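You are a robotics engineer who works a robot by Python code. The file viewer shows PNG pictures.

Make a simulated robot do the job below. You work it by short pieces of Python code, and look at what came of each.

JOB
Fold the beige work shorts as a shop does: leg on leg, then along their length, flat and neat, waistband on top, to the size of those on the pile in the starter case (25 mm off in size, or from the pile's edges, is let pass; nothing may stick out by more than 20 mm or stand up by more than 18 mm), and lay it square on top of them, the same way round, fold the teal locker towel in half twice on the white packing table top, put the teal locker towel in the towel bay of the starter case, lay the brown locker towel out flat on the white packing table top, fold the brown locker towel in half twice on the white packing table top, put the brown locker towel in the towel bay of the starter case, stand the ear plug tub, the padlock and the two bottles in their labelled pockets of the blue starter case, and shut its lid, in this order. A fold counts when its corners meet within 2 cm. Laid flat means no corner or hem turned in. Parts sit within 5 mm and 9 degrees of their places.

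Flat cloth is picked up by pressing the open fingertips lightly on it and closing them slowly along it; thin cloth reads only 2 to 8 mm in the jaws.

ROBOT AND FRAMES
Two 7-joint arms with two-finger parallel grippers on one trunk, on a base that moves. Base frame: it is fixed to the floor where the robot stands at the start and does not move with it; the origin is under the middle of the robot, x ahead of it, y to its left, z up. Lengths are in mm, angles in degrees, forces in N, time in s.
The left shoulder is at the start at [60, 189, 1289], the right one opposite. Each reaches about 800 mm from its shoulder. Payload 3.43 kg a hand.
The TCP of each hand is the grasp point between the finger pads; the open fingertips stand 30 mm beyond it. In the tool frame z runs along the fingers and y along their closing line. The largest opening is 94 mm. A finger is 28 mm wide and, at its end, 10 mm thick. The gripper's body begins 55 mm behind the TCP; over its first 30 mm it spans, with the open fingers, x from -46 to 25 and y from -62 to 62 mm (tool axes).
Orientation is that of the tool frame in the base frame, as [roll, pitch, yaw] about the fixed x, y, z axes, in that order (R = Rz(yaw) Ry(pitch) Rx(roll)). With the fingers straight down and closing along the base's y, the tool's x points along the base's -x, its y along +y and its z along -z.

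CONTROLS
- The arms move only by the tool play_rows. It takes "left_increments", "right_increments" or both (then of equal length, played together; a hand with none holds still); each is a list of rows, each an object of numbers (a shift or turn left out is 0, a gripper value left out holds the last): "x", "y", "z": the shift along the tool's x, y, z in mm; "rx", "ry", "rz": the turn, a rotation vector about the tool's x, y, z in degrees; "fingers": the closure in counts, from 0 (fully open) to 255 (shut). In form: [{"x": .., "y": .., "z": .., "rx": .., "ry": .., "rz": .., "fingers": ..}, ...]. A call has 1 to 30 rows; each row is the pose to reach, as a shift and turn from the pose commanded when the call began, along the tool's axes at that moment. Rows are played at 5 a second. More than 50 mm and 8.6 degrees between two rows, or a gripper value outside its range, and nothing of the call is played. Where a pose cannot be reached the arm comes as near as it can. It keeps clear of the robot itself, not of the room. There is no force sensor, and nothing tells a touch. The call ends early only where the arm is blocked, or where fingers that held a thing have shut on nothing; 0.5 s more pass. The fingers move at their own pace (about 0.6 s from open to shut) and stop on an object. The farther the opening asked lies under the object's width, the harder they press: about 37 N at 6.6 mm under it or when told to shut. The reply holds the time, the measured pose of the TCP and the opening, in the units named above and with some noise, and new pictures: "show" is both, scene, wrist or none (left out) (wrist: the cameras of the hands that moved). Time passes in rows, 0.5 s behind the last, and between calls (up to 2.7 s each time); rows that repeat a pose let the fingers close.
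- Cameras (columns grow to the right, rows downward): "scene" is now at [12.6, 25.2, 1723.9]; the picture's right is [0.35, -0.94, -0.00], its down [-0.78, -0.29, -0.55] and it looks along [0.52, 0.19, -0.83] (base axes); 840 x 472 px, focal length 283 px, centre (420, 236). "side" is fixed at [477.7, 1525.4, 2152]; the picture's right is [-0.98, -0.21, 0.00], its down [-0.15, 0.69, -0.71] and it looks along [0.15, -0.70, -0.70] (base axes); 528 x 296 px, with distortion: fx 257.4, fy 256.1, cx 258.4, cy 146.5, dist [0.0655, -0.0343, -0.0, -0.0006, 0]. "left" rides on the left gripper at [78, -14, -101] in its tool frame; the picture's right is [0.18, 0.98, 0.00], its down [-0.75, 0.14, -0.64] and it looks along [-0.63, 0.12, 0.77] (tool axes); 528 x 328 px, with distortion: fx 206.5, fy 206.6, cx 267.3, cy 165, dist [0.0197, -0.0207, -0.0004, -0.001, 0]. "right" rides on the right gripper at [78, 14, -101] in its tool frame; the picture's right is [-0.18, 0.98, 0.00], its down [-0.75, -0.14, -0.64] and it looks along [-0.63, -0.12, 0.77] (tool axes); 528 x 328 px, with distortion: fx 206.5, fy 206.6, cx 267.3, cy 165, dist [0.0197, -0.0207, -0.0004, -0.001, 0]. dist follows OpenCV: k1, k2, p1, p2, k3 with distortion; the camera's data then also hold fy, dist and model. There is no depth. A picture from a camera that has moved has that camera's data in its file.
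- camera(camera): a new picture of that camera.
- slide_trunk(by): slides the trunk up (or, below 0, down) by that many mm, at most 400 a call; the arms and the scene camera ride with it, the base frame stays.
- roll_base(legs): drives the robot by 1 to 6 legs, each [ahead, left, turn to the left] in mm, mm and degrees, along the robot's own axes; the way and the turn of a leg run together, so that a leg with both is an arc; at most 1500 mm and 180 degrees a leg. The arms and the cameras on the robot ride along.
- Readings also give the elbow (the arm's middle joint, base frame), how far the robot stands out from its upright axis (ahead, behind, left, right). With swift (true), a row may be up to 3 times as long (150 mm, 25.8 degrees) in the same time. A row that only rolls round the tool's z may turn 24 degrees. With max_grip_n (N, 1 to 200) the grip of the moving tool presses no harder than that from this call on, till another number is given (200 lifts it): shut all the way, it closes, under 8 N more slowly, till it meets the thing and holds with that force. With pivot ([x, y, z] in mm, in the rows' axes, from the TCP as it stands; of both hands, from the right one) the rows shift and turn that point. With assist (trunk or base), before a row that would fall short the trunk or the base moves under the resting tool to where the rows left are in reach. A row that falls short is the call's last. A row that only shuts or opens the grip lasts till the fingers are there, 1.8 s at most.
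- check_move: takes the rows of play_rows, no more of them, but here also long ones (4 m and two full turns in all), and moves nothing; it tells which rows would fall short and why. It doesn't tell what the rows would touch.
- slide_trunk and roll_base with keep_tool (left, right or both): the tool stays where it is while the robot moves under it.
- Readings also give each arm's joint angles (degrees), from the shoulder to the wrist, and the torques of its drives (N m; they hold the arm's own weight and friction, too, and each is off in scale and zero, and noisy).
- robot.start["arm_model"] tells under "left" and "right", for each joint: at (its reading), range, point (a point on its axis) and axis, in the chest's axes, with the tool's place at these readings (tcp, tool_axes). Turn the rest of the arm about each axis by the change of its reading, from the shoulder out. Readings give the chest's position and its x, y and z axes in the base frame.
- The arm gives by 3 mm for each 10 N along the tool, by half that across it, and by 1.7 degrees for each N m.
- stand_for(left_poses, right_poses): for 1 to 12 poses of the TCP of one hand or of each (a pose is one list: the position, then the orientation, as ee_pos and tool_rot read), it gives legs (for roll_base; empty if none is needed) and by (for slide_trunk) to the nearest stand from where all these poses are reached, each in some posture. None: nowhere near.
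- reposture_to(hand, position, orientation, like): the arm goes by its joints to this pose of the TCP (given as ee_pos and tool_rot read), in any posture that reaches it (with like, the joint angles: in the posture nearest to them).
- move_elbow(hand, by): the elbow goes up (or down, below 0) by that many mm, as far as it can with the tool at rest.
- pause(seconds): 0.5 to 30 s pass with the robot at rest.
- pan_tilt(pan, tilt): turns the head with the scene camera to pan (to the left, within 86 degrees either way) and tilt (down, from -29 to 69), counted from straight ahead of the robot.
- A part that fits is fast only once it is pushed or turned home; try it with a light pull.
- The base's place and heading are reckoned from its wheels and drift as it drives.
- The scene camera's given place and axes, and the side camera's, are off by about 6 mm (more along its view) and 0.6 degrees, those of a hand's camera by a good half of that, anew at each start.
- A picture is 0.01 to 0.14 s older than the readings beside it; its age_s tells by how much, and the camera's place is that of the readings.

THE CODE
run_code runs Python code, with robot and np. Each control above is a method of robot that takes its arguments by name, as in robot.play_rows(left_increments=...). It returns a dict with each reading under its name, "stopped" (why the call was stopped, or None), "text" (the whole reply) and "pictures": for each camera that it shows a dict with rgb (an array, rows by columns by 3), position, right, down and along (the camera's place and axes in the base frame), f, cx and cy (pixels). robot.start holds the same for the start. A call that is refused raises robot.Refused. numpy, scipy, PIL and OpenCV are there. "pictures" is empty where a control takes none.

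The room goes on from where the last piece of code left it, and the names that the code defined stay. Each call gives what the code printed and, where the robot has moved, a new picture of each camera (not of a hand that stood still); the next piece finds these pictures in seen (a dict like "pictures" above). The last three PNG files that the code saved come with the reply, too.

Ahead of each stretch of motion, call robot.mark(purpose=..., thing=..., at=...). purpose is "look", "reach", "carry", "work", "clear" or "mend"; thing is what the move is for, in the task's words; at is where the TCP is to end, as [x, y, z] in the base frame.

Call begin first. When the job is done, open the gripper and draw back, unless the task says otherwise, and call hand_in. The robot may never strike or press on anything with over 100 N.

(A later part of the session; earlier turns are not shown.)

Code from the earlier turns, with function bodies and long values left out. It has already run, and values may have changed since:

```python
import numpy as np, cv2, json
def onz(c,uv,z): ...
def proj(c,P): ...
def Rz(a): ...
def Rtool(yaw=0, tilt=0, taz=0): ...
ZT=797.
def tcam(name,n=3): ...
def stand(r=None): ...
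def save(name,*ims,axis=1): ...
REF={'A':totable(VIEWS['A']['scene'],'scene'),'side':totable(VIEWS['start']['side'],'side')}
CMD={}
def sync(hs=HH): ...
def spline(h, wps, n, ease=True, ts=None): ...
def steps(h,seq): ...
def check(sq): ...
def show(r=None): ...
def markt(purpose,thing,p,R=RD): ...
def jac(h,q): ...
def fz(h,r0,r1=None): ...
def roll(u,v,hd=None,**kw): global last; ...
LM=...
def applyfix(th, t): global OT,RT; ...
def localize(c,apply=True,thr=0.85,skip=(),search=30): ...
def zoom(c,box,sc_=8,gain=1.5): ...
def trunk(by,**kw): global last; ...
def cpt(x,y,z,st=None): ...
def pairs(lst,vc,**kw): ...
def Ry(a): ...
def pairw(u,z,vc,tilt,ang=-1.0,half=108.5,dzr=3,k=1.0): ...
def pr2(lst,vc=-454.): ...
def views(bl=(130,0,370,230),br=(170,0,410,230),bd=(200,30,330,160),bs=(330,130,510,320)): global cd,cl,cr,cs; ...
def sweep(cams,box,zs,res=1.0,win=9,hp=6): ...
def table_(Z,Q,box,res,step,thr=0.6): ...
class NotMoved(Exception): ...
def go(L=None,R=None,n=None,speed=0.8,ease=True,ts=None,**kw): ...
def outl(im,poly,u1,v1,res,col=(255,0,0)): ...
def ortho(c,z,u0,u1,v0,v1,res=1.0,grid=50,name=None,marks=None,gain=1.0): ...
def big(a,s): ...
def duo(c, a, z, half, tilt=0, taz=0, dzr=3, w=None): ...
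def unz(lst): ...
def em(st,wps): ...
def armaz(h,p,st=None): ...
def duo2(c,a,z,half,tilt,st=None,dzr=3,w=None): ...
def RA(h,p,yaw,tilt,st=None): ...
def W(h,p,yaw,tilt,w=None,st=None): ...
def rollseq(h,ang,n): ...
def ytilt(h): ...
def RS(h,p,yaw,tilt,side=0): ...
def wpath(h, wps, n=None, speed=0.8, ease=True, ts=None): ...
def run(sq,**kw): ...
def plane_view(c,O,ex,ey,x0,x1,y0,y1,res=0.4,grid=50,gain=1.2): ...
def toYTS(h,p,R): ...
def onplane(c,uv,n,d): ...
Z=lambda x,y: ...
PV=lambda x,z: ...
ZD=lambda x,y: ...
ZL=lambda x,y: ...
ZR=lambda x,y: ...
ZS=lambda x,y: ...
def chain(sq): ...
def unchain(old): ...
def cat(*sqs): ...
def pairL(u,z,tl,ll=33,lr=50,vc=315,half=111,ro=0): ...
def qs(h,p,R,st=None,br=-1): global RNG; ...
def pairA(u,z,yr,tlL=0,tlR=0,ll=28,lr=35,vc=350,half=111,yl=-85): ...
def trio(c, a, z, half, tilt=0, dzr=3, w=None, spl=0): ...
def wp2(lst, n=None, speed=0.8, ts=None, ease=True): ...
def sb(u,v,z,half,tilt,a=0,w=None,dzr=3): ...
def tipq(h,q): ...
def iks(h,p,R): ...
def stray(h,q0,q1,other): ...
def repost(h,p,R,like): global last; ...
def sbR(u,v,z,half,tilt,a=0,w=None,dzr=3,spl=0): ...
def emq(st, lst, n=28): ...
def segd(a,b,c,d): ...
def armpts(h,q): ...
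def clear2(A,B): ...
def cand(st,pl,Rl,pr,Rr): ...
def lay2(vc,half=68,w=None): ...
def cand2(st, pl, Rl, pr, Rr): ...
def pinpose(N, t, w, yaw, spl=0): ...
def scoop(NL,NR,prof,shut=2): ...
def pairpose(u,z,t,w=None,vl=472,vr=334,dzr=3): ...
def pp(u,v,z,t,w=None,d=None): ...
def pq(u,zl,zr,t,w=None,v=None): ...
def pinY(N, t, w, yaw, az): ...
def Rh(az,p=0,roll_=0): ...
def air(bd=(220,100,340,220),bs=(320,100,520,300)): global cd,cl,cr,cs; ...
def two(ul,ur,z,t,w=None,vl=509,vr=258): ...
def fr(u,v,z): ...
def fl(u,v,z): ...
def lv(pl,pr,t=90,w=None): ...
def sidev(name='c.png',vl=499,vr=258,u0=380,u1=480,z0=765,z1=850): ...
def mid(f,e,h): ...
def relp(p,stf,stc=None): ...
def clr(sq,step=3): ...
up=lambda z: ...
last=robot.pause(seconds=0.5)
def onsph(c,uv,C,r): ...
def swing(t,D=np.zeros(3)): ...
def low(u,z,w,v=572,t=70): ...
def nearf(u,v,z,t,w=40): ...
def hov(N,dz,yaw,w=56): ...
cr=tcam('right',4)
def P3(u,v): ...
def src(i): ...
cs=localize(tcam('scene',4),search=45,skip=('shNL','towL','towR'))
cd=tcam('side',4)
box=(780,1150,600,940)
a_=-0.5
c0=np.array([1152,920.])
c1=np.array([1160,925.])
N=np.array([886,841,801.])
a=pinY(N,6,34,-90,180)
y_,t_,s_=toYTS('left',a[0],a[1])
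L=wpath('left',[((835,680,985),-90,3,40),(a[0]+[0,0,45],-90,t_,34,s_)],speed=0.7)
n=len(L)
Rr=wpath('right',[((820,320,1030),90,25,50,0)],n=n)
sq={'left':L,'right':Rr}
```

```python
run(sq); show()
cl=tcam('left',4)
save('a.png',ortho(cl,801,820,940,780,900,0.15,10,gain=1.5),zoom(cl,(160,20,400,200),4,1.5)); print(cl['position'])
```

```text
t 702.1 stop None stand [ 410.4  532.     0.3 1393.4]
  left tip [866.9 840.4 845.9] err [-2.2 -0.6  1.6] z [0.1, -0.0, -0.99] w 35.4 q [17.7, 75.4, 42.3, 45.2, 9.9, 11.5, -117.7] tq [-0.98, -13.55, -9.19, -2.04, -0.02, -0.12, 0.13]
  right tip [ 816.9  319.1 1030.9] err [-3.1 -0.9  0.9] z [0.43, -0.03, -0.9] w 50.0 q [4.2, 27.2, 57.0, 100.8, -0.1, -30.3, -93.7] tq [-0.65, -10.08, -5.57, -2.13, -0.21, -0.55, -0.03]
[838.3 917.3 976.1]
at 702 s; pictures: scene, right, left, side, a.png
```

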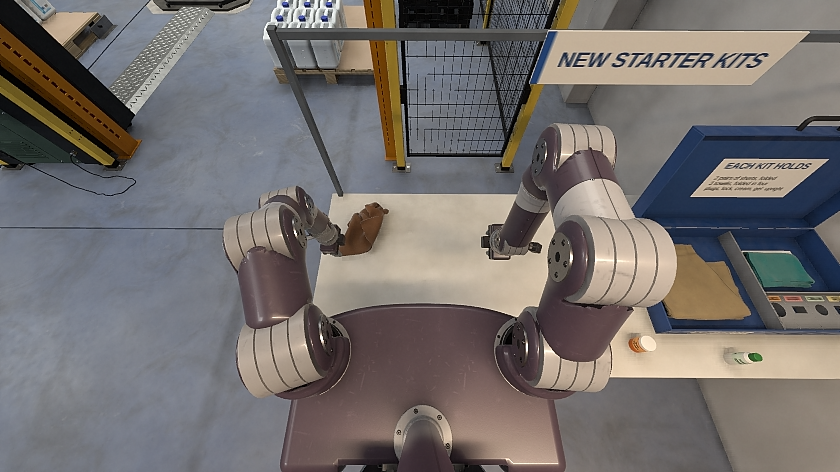

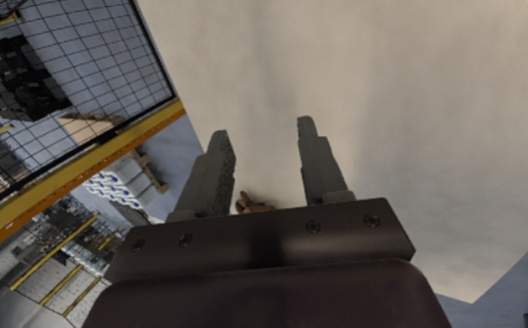

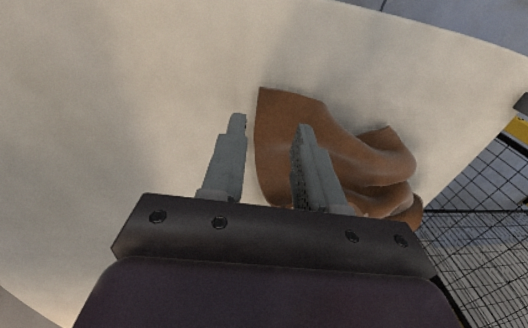

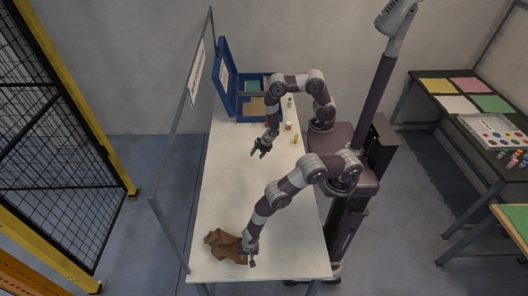

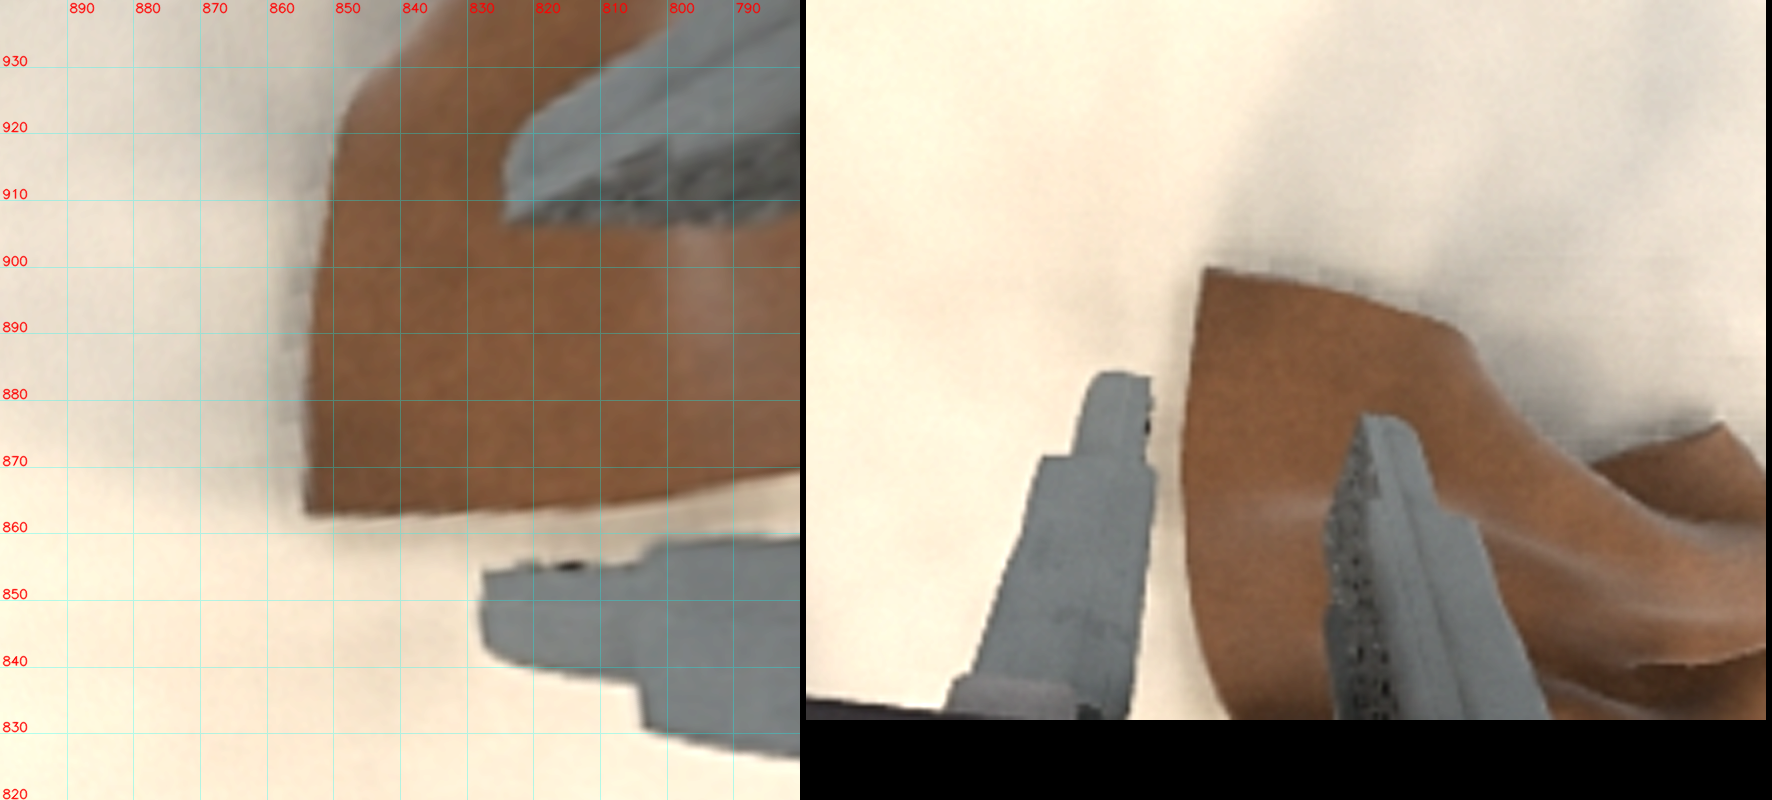

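```python
r0=last
N=np.array([886,838.5,802.]); a=pinY(N,6,32,-89,181)
go([(a[0]+[0,0,14],a[1],32),a],n=6); show(); print(fz('left',r0))
cl=tcam('left',4)
save('a.png',ortho(cl,801,820,940,780,900,0.15,10,gain=1.5),zoom(cl,(200,70,340,180),6,1.6)); print(cl['position'])
```

```text
t 703.7 stop None stand [ 410.4  532.     0.3 1393.4]
  left tip [868.1 837.5 801.8] err [-2.  -0.7  1.5] z [0.11, -0.0, -0.99] w 32.3 q [17.2, 87.9, 36.2, 37.3, 8.9, 12.7, -115.2] tq [-0.42, -14.55, -7.96, -1.92, 0.14, -0.21, -0.02]
  right tip [ 816.8  319.1 1031.2] err [-3.2 -0.9  1.2] z [0.43, -0.03, -0.9] w 50.0 q [4.3, 27.1, 57.0, 100.9, -0.1, -30.3, -93.7] tq [-0.84, -9.93, -4.94, -1.31, -0.12, -0.47, 0.06]
(np.float64(-0.32745843134886865), [0.56, -1.0, 1.23, 0.12, 0.16, -0.09, -0.15])
[837.5 914.  931.7]
at 704 s; pictures: scene, left, side, a.png
```

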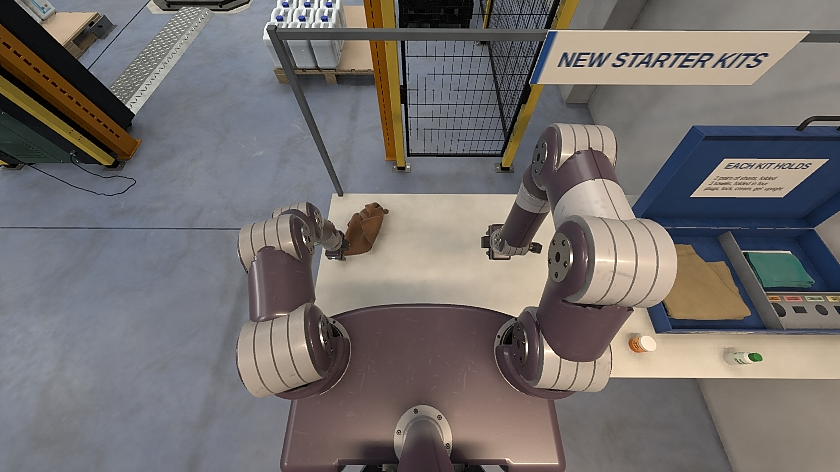

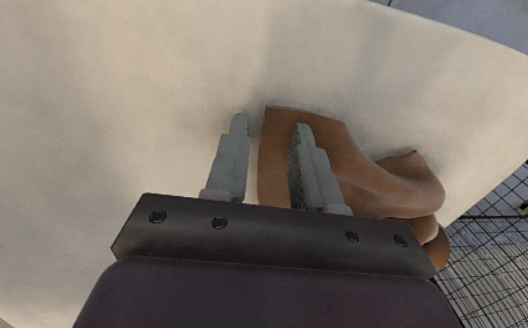

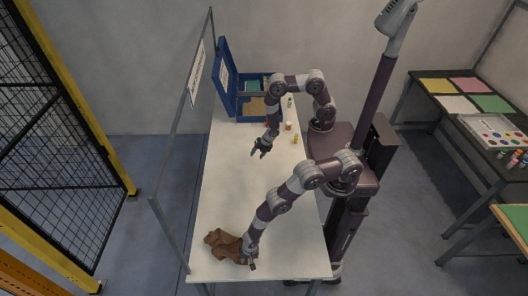

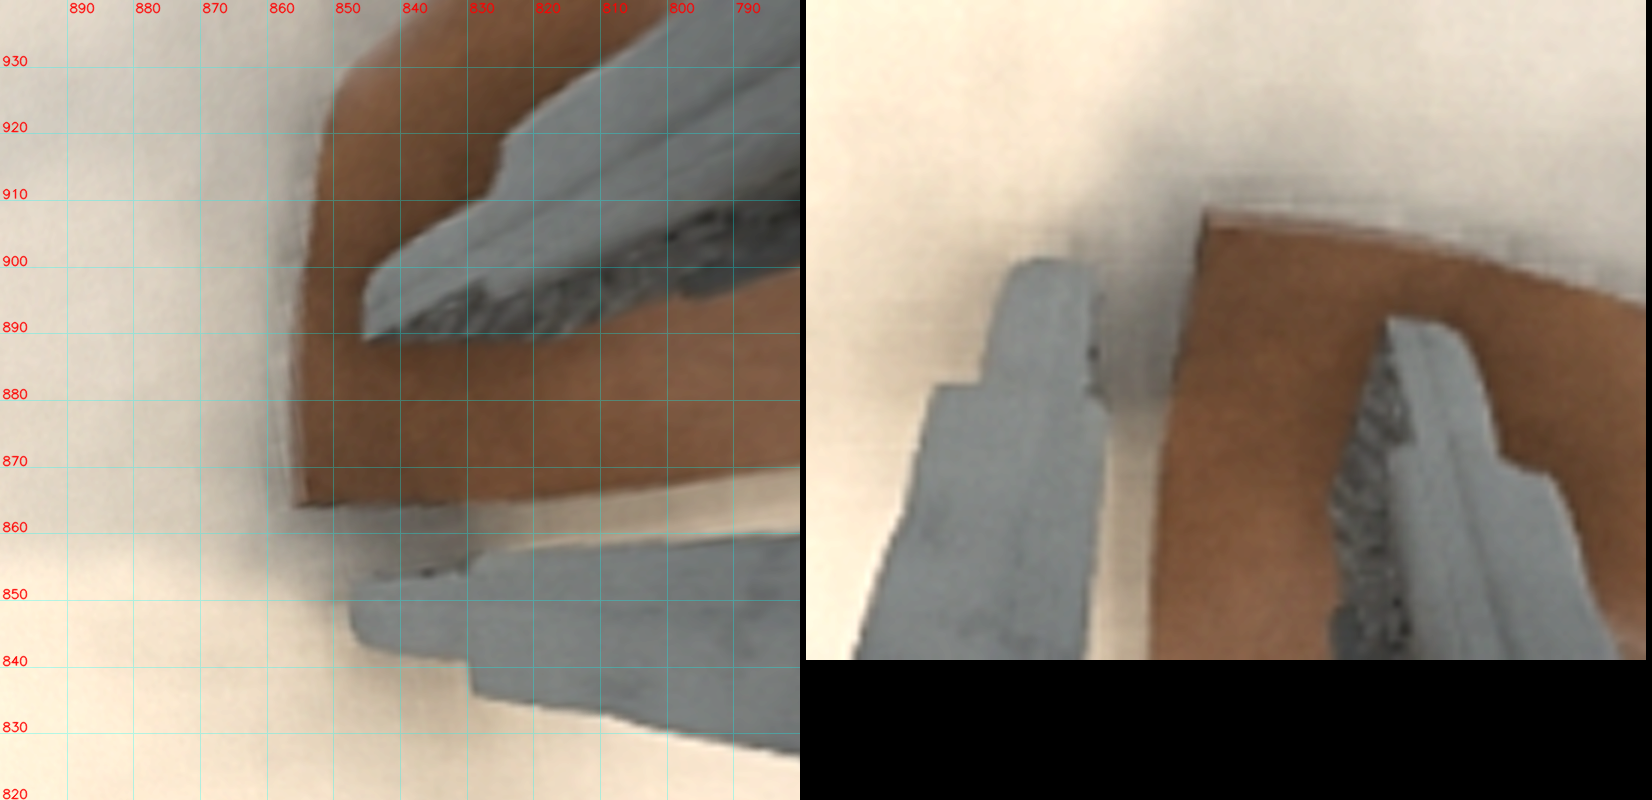

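```python
r0=last
N=np.array([886.5,839,799.3])
sq=[pinY(N,t,w,-89,181) for t,w in [(6,32),(6,32),(6,27),(6,23)]]
run({'left':sq}); show(); print(fz('left',r0))
cl=tcam('left',4)
save('a.png',ortho(cl,801,820,940,780,900,0.15,10,gain=1.5),zoom(cl,(200,70,340,180),6,1.6))
```

```text
t 704.7 stop None stand [ 410.4  532.     0.3 1393.3]
  left tip [873.4 838.5 799.8] err [-1.7 -0.3  1.7] z [0.11, 0.01, -0.99] w 22.8 q [16.9, 89.8, 34.0, 36.5, 6.3, 13.9, -111.9] tq [-0.59, -14.11, -8.42, -1.44, 0.14, -0.22, 0.0]
  right tip [ 816.8  319.1 1031.1] err [-3.2 -0.9  1.1] z [0.43, -0.03, -0.9] w 50.0 q [4.3, 27.2, 57.0, 100.8, -0.1, -30.3, -93.7] tq [-0.95, -10.77, -5.6, -1.64, -0.09, -0.52, 0.0]
(np.float64(0.51365489763223), [-0.17, 0.44, -0.46, 0.48, 0.0, -0.01, 0.02])
at 705 s; pictures: scene, left, side, a.png
```

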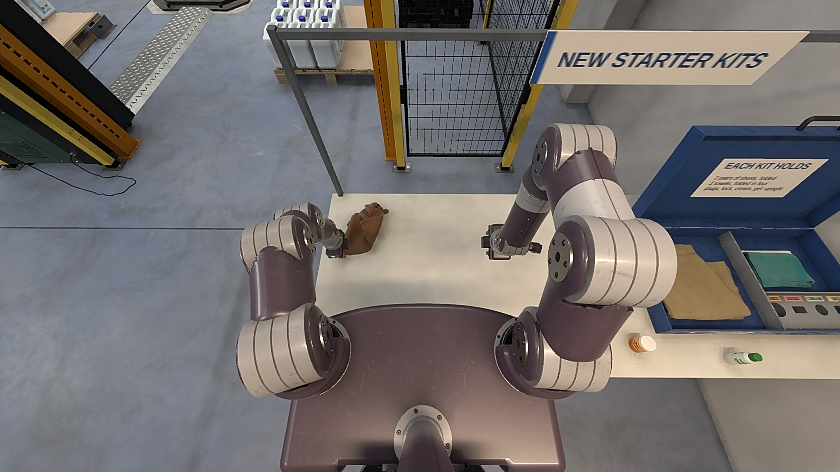

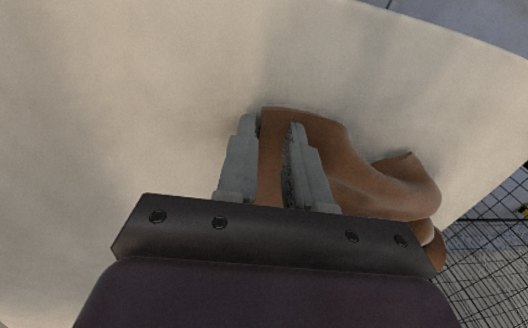

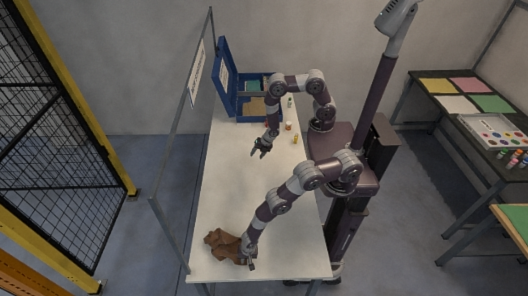

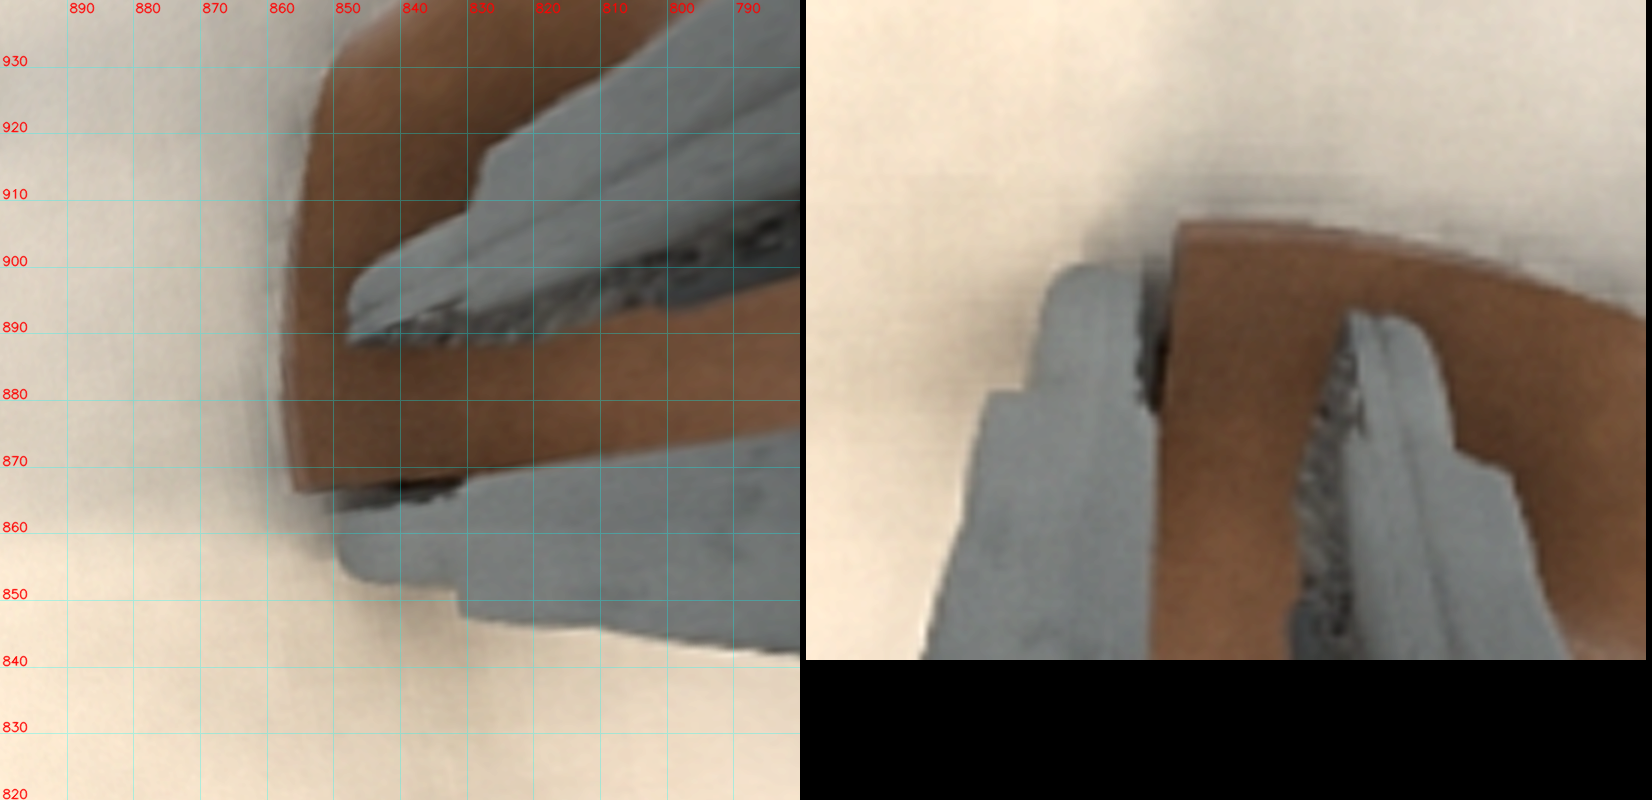

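```python
r0=last
N=np.array([886.5,839,797.3])
prof=[(2,23),(0,23),(-1,19),(-2,15),(-2,11),(-1,6),(0,3),(0,3),(0,3)]
sq=[pinY(N,t,w,-89,181) for t,w in prof]; sq[-3:]=[(p,R,0) for p,R,w in sq[-3:]]
print(check({'left':sq}))
run({'left':sq}); show(); print(fz('left',r0))
cl=tcam('left',4)
save('a.png',ortho(cl,801,820,940,780,900,0.15,10,gain=1.5),zoom(cl,(200,70,340,180),6,1.6))
```

```text
every row is in reach
t 706.6 stop None stand [ 410.3  532.1    0.3 1393.4]
  left tip [882.6 838.2 800.5] err [-2.4 -0.8  3.2] z [-0.0, -0.0, -1.0] w 4.4 q [15.7, 97.6, 23.7, 31.3, 0.1, 27.4, -105.1] tq [-0.74, -13.08, -8.85, -2.11, 0.1, -0.29, 0.08]
  right tip [ 816.4  318.8 1031.2] err [-3.6 -1.2  1.2] z [0.43, -0.03, -0.9] w 50.0 q [4.2, 27.2, 56.9, 100.8, -0.1, -30.2, -93.7] tq [-0.28, -9.57, -5.52, -1.8, -0.16, -0.47, 0.01]
(np.float64(0.7779739846809586), [-0.15, 1.03, -0.43, -0.67, -0.04, -0.07, 0.08])
at 707 s; pictures: scene, left, side, a.png
```

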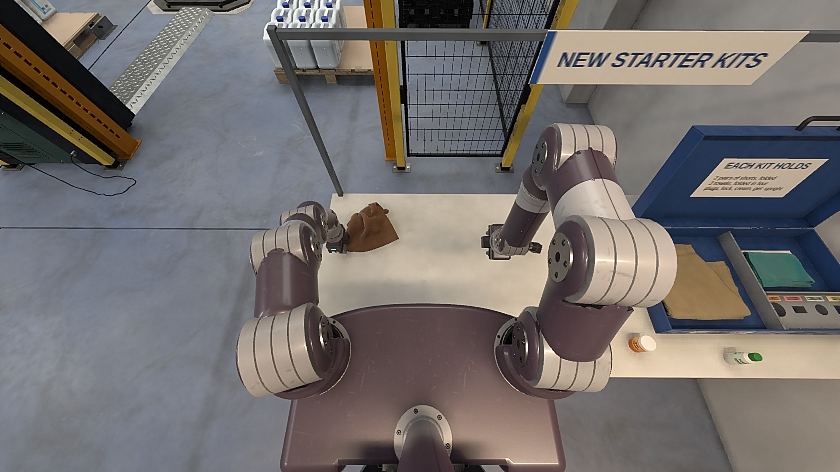

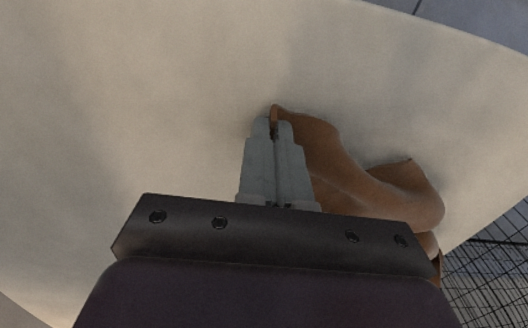

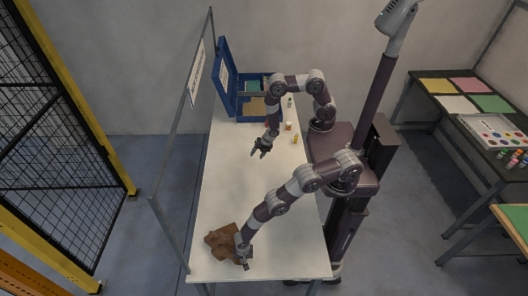

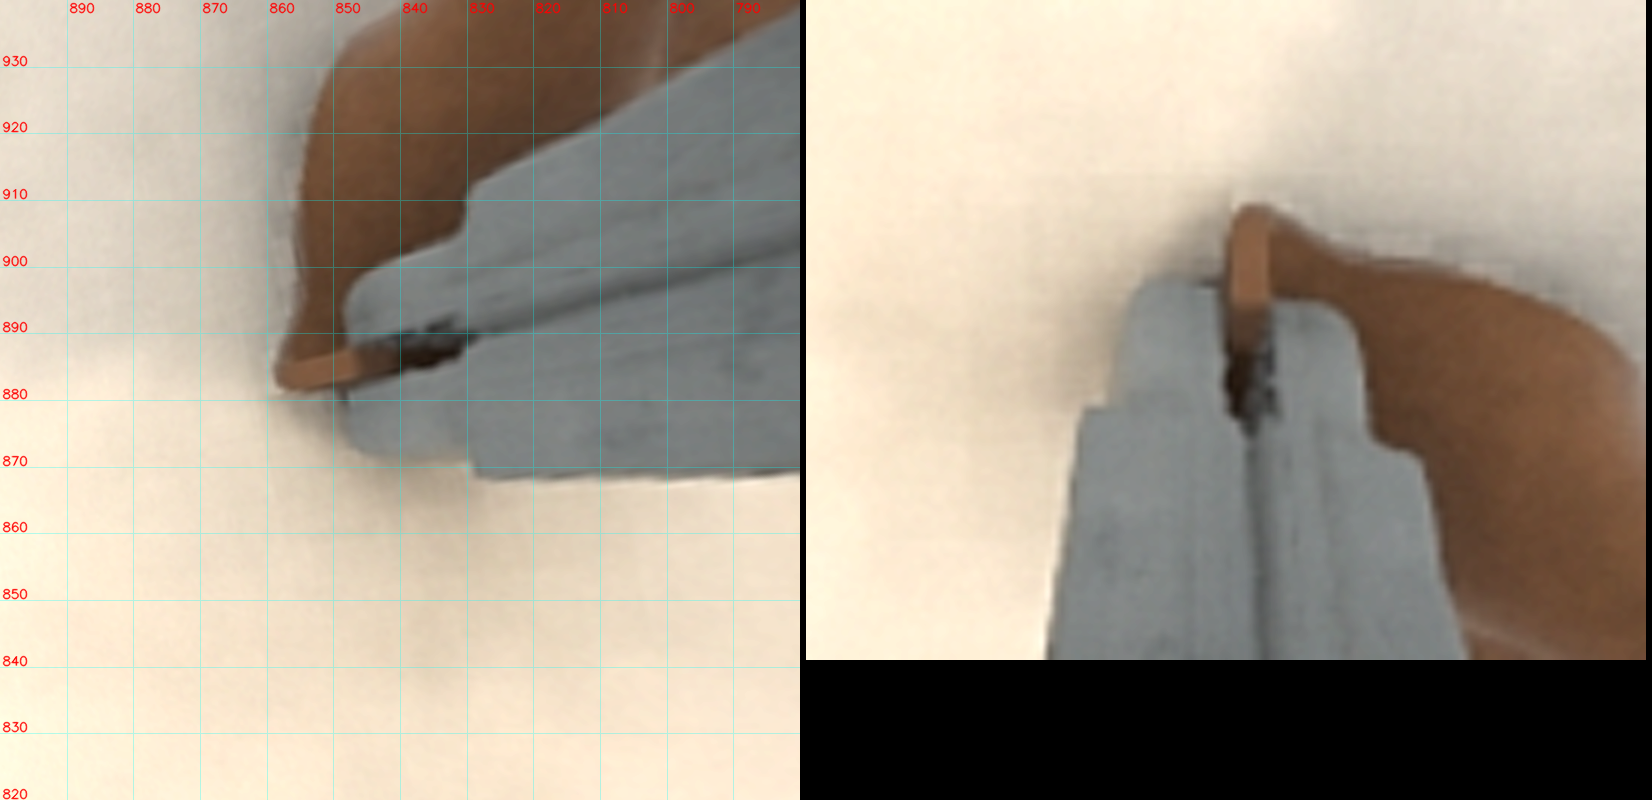

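```python
cs=tcam('scene',6); cd=tcam('side',6)
box=(820,1150,560,920)
save('a.png',ortho(cs,ZT+4,*box,0.4,50,gain=1.2),ortho(cd,ZT+4,*box,0.4,50,gain=1.2))
save('b.png',zoom(cs,(325,190,415,265),10,1.4),zoom(cd,(195,212,265,275),12,1.4))
```

```text
at 707 s; pictures: a.png, b.png
```

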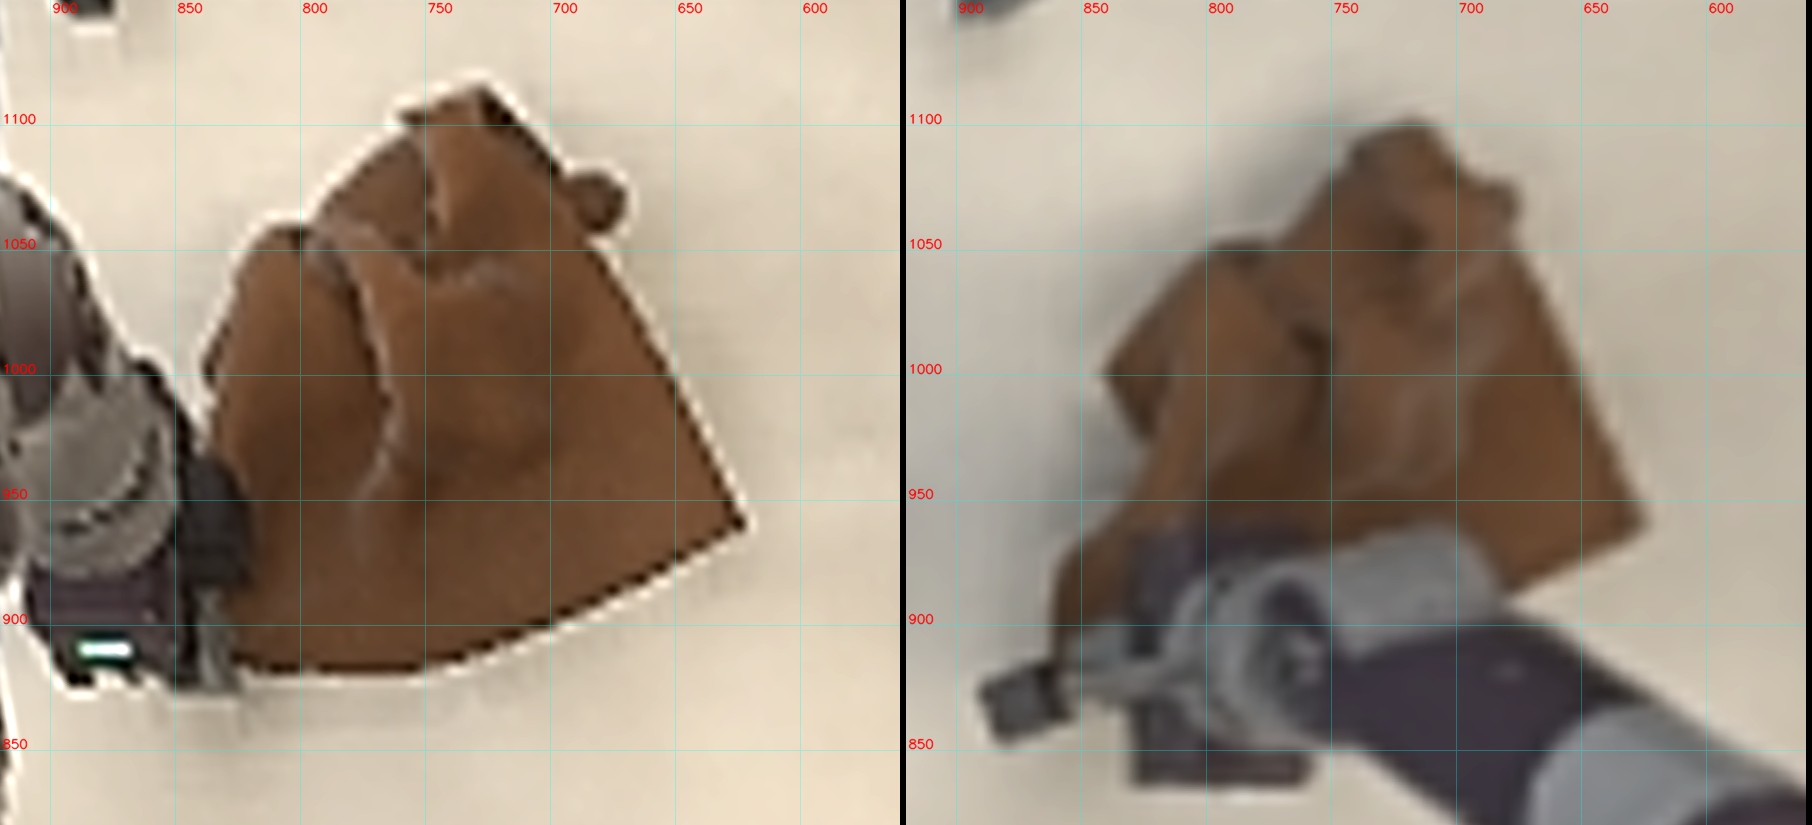

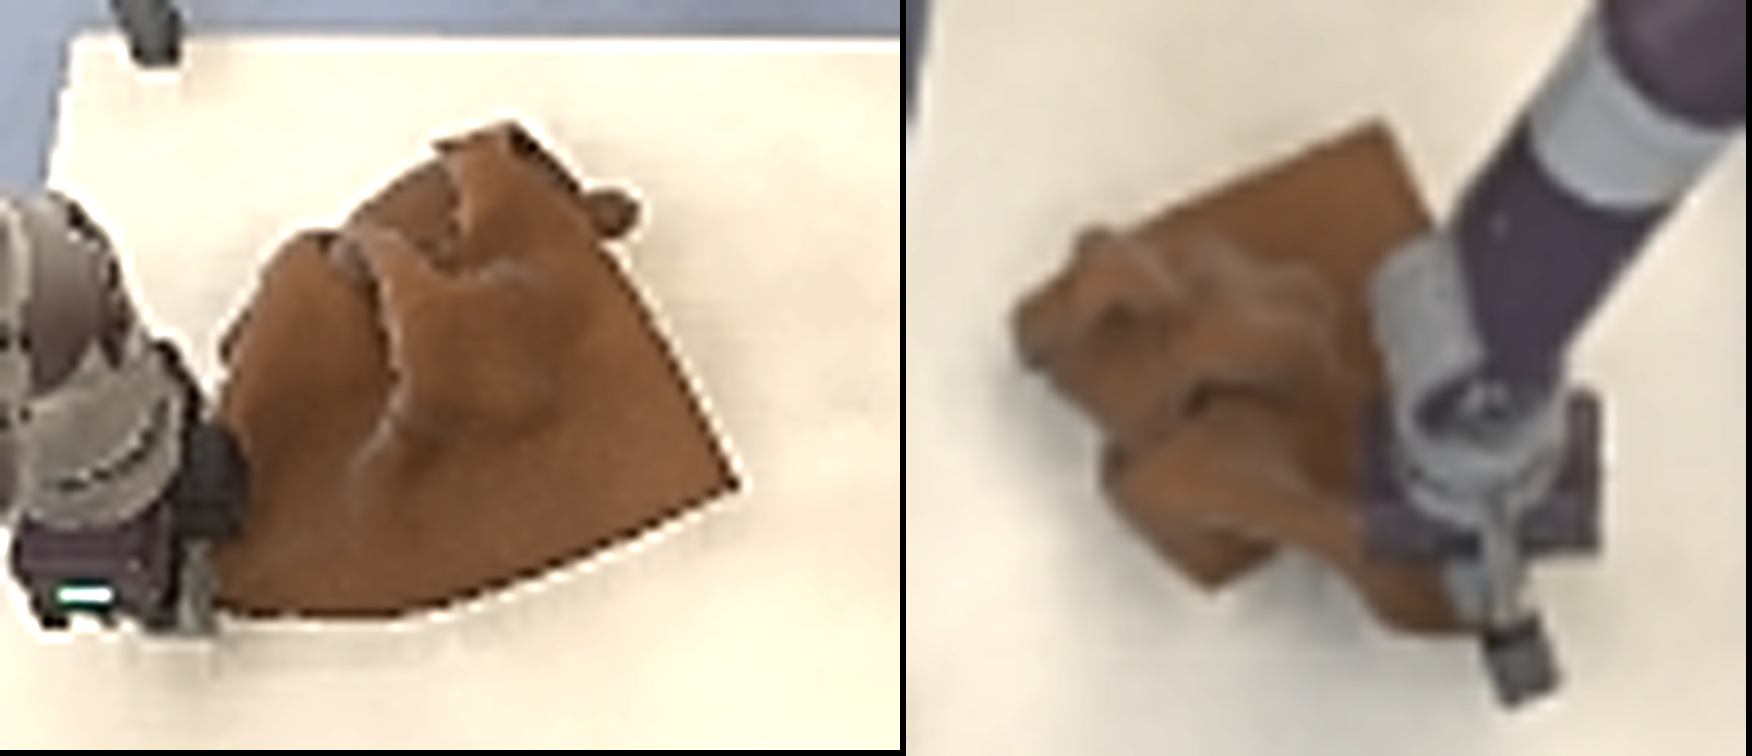

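```python
save('a.png',zoom(REF['side'],(290,60,450,240),5,2.0),zoom(cd,(290,180,400,296),7,2.2))
NB=np.array([941,622,800.])+Rz(25)@np.array([23,17,0])
b=pinY(NB,4,32,115,205); b2=pinY(NB,-1,6,115,205); print(NB,b[0])
for st in ([410,532,0,1250],[410,532,12,1290],[410,530,15,1290],[400,530,20,1300],[400,530,25,1310]):
    st=np.array(st,float)
    print(st,qs('right',b[0],b[1],st,1),qs('right',b2[0],b2[1],st,1),cand(st,CMD['left'][0]+[0,0,15],CMD['left'][1],b[0],b[1]))
```

```text
[954.7 647.1 800. ] [940.2 640.4 798.9]
[ 410.  532.    0. 1250.] [[-32, 96, 2, 31, -1, 47, -82], [-32, 102, -12, 41, -1, 45, -82], [-32, 108, -23, 44, -1, 46, -82]] None ([16.0, 64.0, 26.0, 69.0, -0.0, 22.0, -105.0], [-32.0, 96.0, 2.0, 31.0, -1.0, 47.0, -82.0], np.int64(208))
[ 410.  532.   12. 1290.] [[-21, 88, 20, 32, -1, 36, -81], [-21, 96, -4, 52, -1, 32, -81], [-21, 105, -21, 60, -1, 32, -81]] [[-21, 111, -10, 26, 0, 54, -82], [-21, 114, -16, 29, 0, 54, -82], [-21, 114, -16, 29, 0, 54, -82]] ([2.0, 76.0, 27.0, 46.0, -0.0, 31.0, -103.0], [-21.0, 88.0, 20.0, 32.0, -1.0, 36.0, -81.0], np.int64(208))
[ 410.  530.   15. 1290.] [[-18, 85, 22, 36, -1, 33, -81], [-18, 96, -8, 59, -1, 29, -81], [-18, 105, -24, 66, -1, 29, -81]] [[-18, 99, 6, 26, 0, 49, -82], [-18, 108, -15, 42, 0, 46, -82], [-18, 114, -25, 44, 0, 48, -82]] ([-2.0, 79.0, 24.0, 44.0, -0.0, 33.0, -102.0], [-18.0, 85.0, 22.0, 36.0, -1.0, 33.0, -81.0], np.int64(208))
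[ 400.  530.   20. 1300.] [[-13, 85, 23, 37, -1, 31, -81], [-13, 96, -7, 60, -1, 26, -81], [-13, 105, -23, 68, -1, 27, -81]] [[-12, 99, 4, 33, 0, 45, -83], [-12, 108, -16, 45, 0, 43, -83], [-12, 114, -26, 48, 0, 45, -83]] ([-7.0, 90.0, 12.0, 37.0, -0.0, 40.0, -102.0], [-13.0, 85.0, 23.0, 37.0, -1.0, 31.0, -81.0], np.int64(208))
[ 400.  530.   25. 1310.] [[-7, 82, 30, 36, -1, 28, -82], [-7, 93, -1, 62, -1, 22, -81], [-7, 105, -24, 73, -1, 22, -81]] [[-7, 93, 14, 33, 0, 41, -83], [-7, 102, -9, 50, 0, 37, -83], [-7, 111, -25, 57, 0, 38, -83]] ([-13.0, 105.0, -4.0, 31.0, -0.0, 47.0, -101.0], [-7.0, 82.0, 30.0, 36.0, -1.0, 28.0, -82.0], np.int64(208))
at 707 s; pictures: a.png
```

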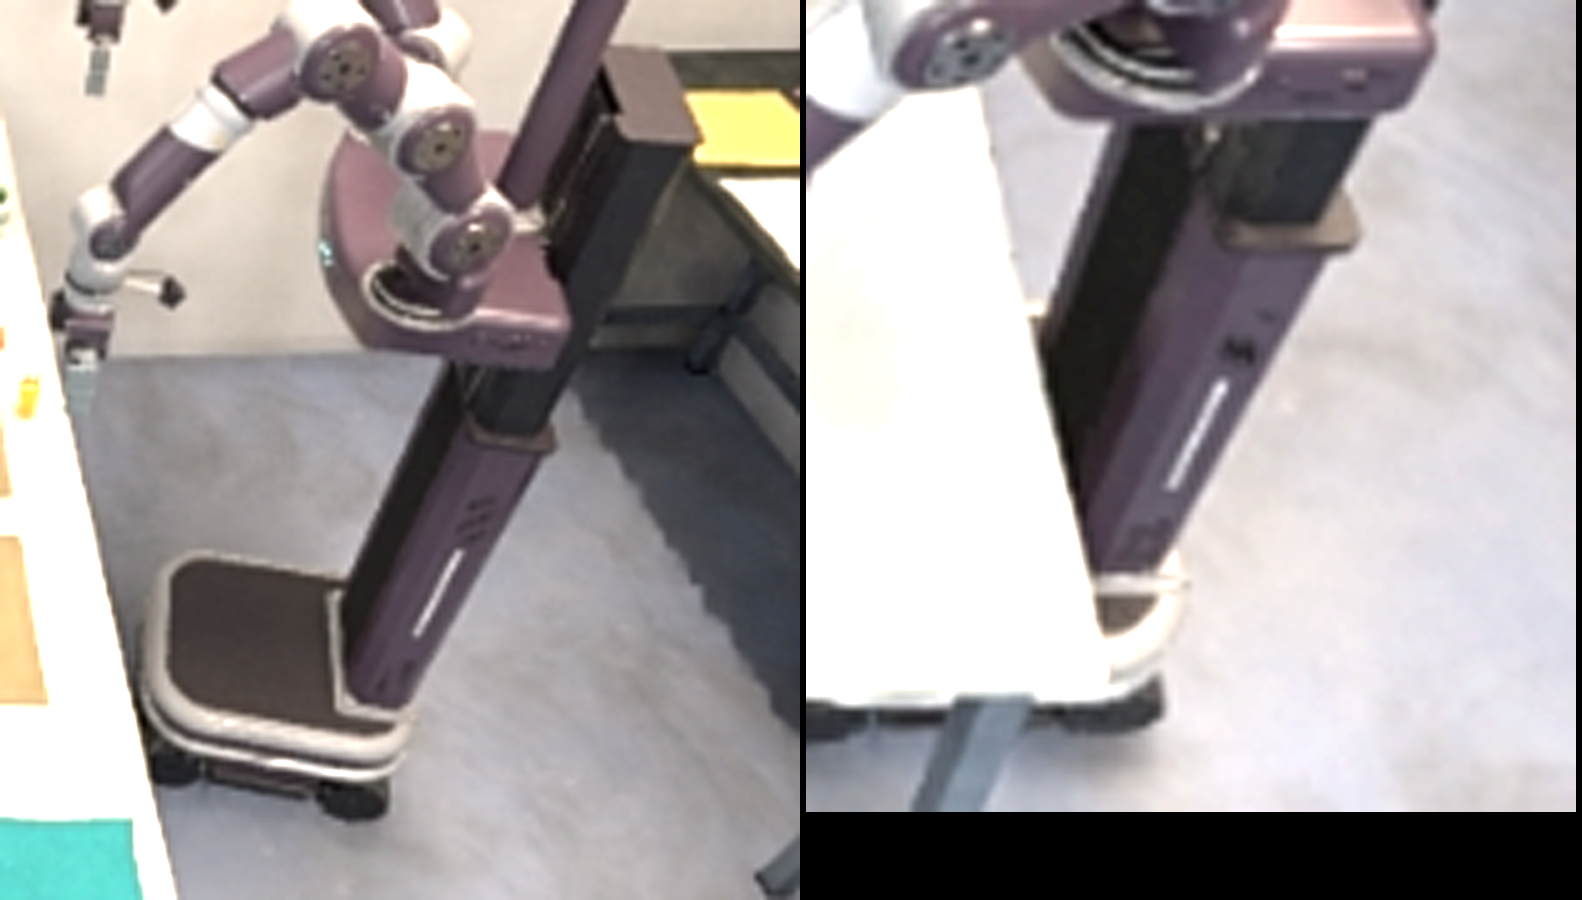

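```python
st=stand()
im=zoom(cd,(280,130,410,296),6,2.0).copy()
def dr(P,col):
    uv=(proj(cd,np.array(P,float))-[280,130]+0.5)*6
    cv2.polylines(im,[uv.astype(np.int32)],False,col,1)
for x,col in((-130,(255,0,0)),(-60,(0,255,0)),(10,(0,0,255))): dr([cpt(x,170,z) for z in (250,950)],col)
dr([cpt(x,y,60) for x,y in((260,280),(-260,280),(-260,-280))],(255,255,0))
dr([[490,890,z] for z in (0,400,760)],(255,0,255))
im2=zoom(REF['side'],(290,60,450,240),5,2.0).copy()
st0=stand(robot.start) if False else None
save('a.png',im)
for st in ([440,510,15,1300],[450,505,15,1300],[440,505,18,1305]):
    st=np.array(st,float)
    print(st,qs('right',b[0],b[1],st,1),qs('right',b2[0],b2[1],st,1),cand(st,CMD['left'][0]+[0,0,15],CMD['left'][1],b[0],b[1]))
```

```text
[ 440.  510.   15. 1300.] [[-22, 82, 32, 29, -2, 33, -76], [-22, 93, -2, 59, -2, 25, -76], [-22, 105, -25, 70, -2, 26, -76]] [[-22, 96, 8, 33, 0, 44, -79], [-22, 105, -13, 48, 0, 41, -79], [-22, 111, -23, 52, 0, 42, -79]] ([2.0, 76.0, 27.0, 50.0, -0.0, 28.0, -106.0], [-22.0, 82.0, 32.0, 29.0, -2.0, 33.0, -76.0], np.int64(208))
[ 450.  505.   15. 1300.] [[-24, 82, 27, 38, -2, 30, -75], [-24, 93, -3, 62, -2, 24, -74], [-24, 105, -26, 72, -2, 24, -74]] [[-23, 93, 13, 32, 0, 43, -78], [-23, 102, -10, 49, 0, 39, -78], [-23, 111, -26, 56, 0, 40, -78]] ([3.0, 76.0, 24.0, 55.0, -0.0, 25.0, -107.0], [-24.0, 82.0, 27.0, 38.0, -2.0, 30.0, -75.0], np.int64(208))
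[ 440.  505.   18. 1305.] [[-20, 82, 30, 35, -2, 30, -76], [-20, 93, -2, 61, -2, 24, -75], [-20, 105, -25, 72, -2, 24, -75]] [[-19, 93, 15, 29, 0, 43, -78], [-19, 102, -8, 48, 0, 39, -78], [-19, 111, -25, 55, 0, 39, -78]] ([-1.0, 79.0, 27.0, 44.0, -0.0, 31.0, -106.0], [-20.0, 82.0, 30.0, 35.0, -2.0, 30.0, -76.0], np.int64(208))
at 707 s; pictures: a.png
```

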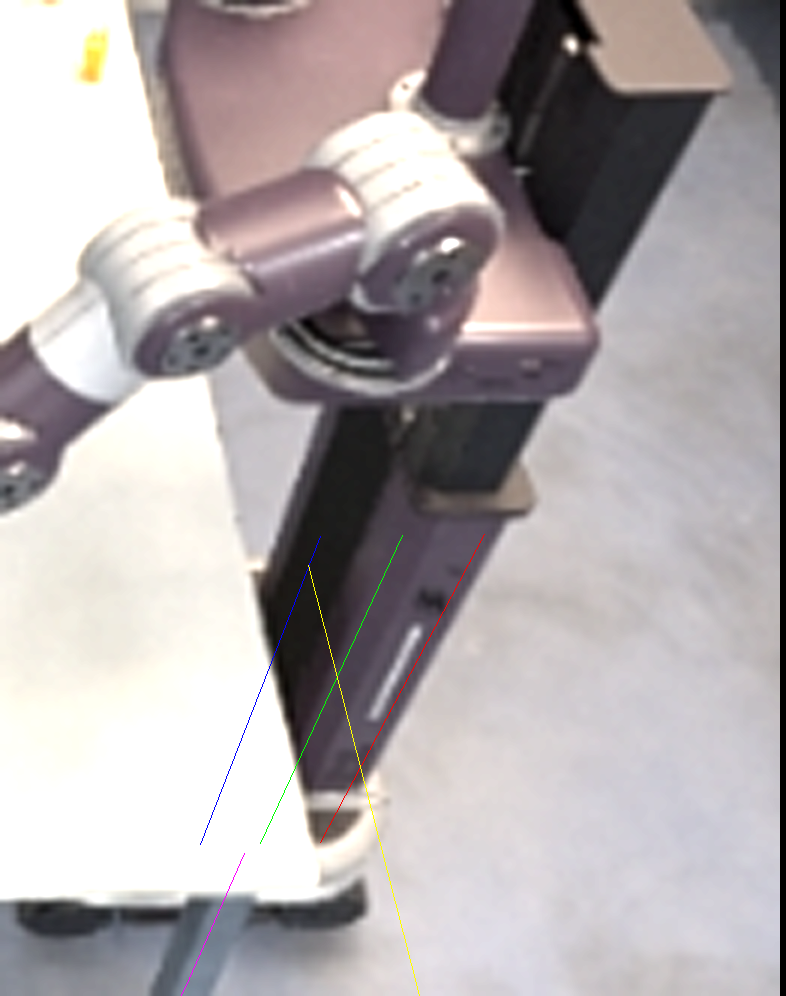

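```python
def ch(P): return np.round(Rz(st_[2]).T@(P-[st_[0],st_[1],0]))
st_=stand()
px=lambda x,y:np.array([280+x/6-0.5,130+y/6-0.5])
print('wheels',ch(onz(cd,px(365,915),60)),ch(onz(cd,px(20,920),60)),ch(onz(cd,px(320,935),20)),ch(onz(cd,px(80,938),20)))
for z in (220,260,300): print('col foot',z,[ch(onz(cd,px(*p),z)).tolist() for p in((305,790),(365,785),(385,820),(320,880))])
for y in (100,130,160): print('col left face',y,[ch(onplane(cd,px(*p),[0,1,0],st_[1]+y)).tolist() for p in((415,490),(505,520),(305,740))])
for y in (-100,-130,-160): print('col right front edge',y,[ch(onplane(cd,px(*p),[0,1,0],st_[1]+y)).tolist() for p in((325,410),(268,590))])
```

```text
wheels [-219.  188.   60.] [209. 186.  60.] [-169.  198.   20.] [132. 195.  20.]
col foot 220 [[-135.0, 99.0, 220.0], [-209.0, 94.0, 220.0], [-222.0, 135.0, 220.0], [-128.0, 200.0, 220.0]]
col foot 260 [[-123.0, 114.0, 260.0], [-196.0, 110.0, 260.0], [-209.0, 150.0, 260.0], [-117.0, 213.0, 260.0]]
col foot 300 [[-112.0, 130.0, 300.0], [-183.0, 125.0, 300.0], [-196.0, 164.0, 300.0], [-106.0, 227.0, 300.0]]
col left face 100 [[-101.0, 100.0, 907.0], [-198.0, 101.0, 852.0], [-106.0, 100.0, 368.0]]
col left face 130 [[-80.0, 130.0, 957.0], [-173.0, 131.0, 905.0], [-85.0, 130.0, 441.0]]
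col left face 160 [[-60.0, 160.0, 1007.0], [-148.0, 161.0, 957.0], [-64.0, 160.0, 513.0]]
col right front edge -100 [[-103.0, -100.0, 736.0], [-112.0, -99.0, 337.0]]
col right front edge -130 [[-119.0, -129.0, 691.0], [-129.0, -129.0, 280.0]]
col right front edge -160 [[-135.0, -159.0, 645.0], [-145.0, -159.0, 222.0]]
at 707 s; pictures: none, as the robot has not moved
```

```python
stf=np.array([468,565,15,1393.])
print(qs('right',b[0],b[1],stf,1),qs('right',b2[0],b2[1],stf,1),cand(stf,CMD['left'][0]+[0,0,12],CMD['left'][1],b[0],b[1]))
markt('reach','brown locker towel',b[0],b[1])
ph=relp(b[0]+[-4,-6,55],stf); Rp=Rz(stand()[2]-15)@b[1]
y_,t_,s_=toYTS('right',ph,Rp); print(ph,y_,t_,s_)
Rr=wpath('right',[(ph,y_,t_,32,s_)],speed=0.7); n=len(Rr)
L=spline('left',[(CMD['left'][0]+[-3,0,15],None,0)],n)
sq={'left':L,'right':Rr}; print(n,check(sq))
run(sq)
roll(468,565,15,keep_tool='left'); show()
cr=tcam('right',4); cs=tcam('scene',3)
save('a.png',ortho(cr,803,890,1010,580,700,0.15,10,gain=1.5),zoom(cr,(160,20,400,200),4,1.5)); print(cr['position'])
```

```text
[[-19, 96, 29, 27, -2, 24, -80], [-19, 108, -5, 57, -2, 16, -79], [-19, 117, -22, 65, -2, 17, -79]] [[-18, 111, 2, 34, 0, 34, -82], [-18, 117, -12, 43, 0, 33, -82], [-18, 123, -22, 47, 0, 33, -82]] ([-4.0, 93.0, 23.0, 42.0, -0.0, 21.0, -100.0], [-19.0, 96.0, 29.0, 27.0, -2.0, 24.0, -80.0], np.int64(208))
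[880.7 480.1 853.9] 100.2657951397973 3.9602845846498753 -0.5627170214925349
9 right hand would fall short: row 8, 9 (row 8: the arm can't take that pose from this posture; short by 16.0 mm and 2.0 degrees; another posture of the arm reaches the last pose; with assist the robot looks for a place from which the rows are in reach)
Traceback (most recent call last):
  File "code320", line 9, in <module>
    run(sq)
    ~~~^^^^
  File "code94", line 29, in run
    if 'every row is in reach' not in t: raise NotMoved(t)
                                         ^^^^^^^^^^^^^^^^^
NotMoved: right hand would fall short: row 8, 9 (row 8: the arm can't take that pose from this posture; short by 16.0 mm and 2.0 degrees; another posture of the arm reaches the last pose; with assist the robot looks for a place from which the rows are in reach)
at 707 s; pictures: scene, side
```

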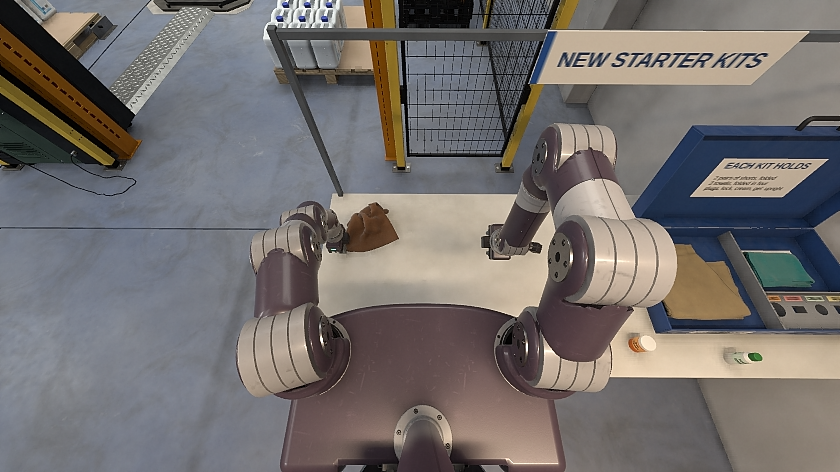

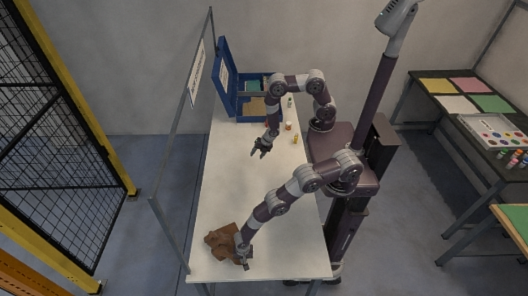

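```python
Rr=wpath('right',[((850,400,985),95,0,40,0),(ph,y_,2,32,0)],speed=0.7); n=len(Rr)
L=spline('left',[(CMD['left'][0]+[-3,0,15],None,0)],n)
sq={'left':L,'right':Rr}; print(n,check(sq))
run(sq)
roll(468,565,15,keep_tool='left'); show()
cr=tcam('right',4); cs=tcam('scene',3)
save('a.png',ortho(cr,803,890,1010,580,700,0.15,10,gain=1.5),zoom(cr,(160,20,400,200),4,1.5)); print(cr['position'])
```

```text
12 every row is in reach
t 713.7 stop None stand [ 471.4  561.6   14.7 1389.3]
  left tip [884.9 835.5 814.7] err [0. 0. 0.] z [-0.0, 0.0, -1.0] w 2.7 q [-4.4, 86.0, 34.8, 37.6, -0.2, 21.4, -99.3] tq [-0.18, -14.86, -9.38, -1.94, -0.05, -0.01, 0.07]
  right tip [937.3 629.9 855.4] err [0. 0. 0.] z [0.03, 0.02, -1.0] w 33.0 q [-18.3, 78.9, 31.4, 49.2, -0.4, 18.4, -81.3] tq [-0.53, -14.68, -6.46, -3.01, -0.12, 0.03, 0.04]
[951.6 551.4 984.8]
at 714 s; pictures: scene, right, left, side, a.png
```

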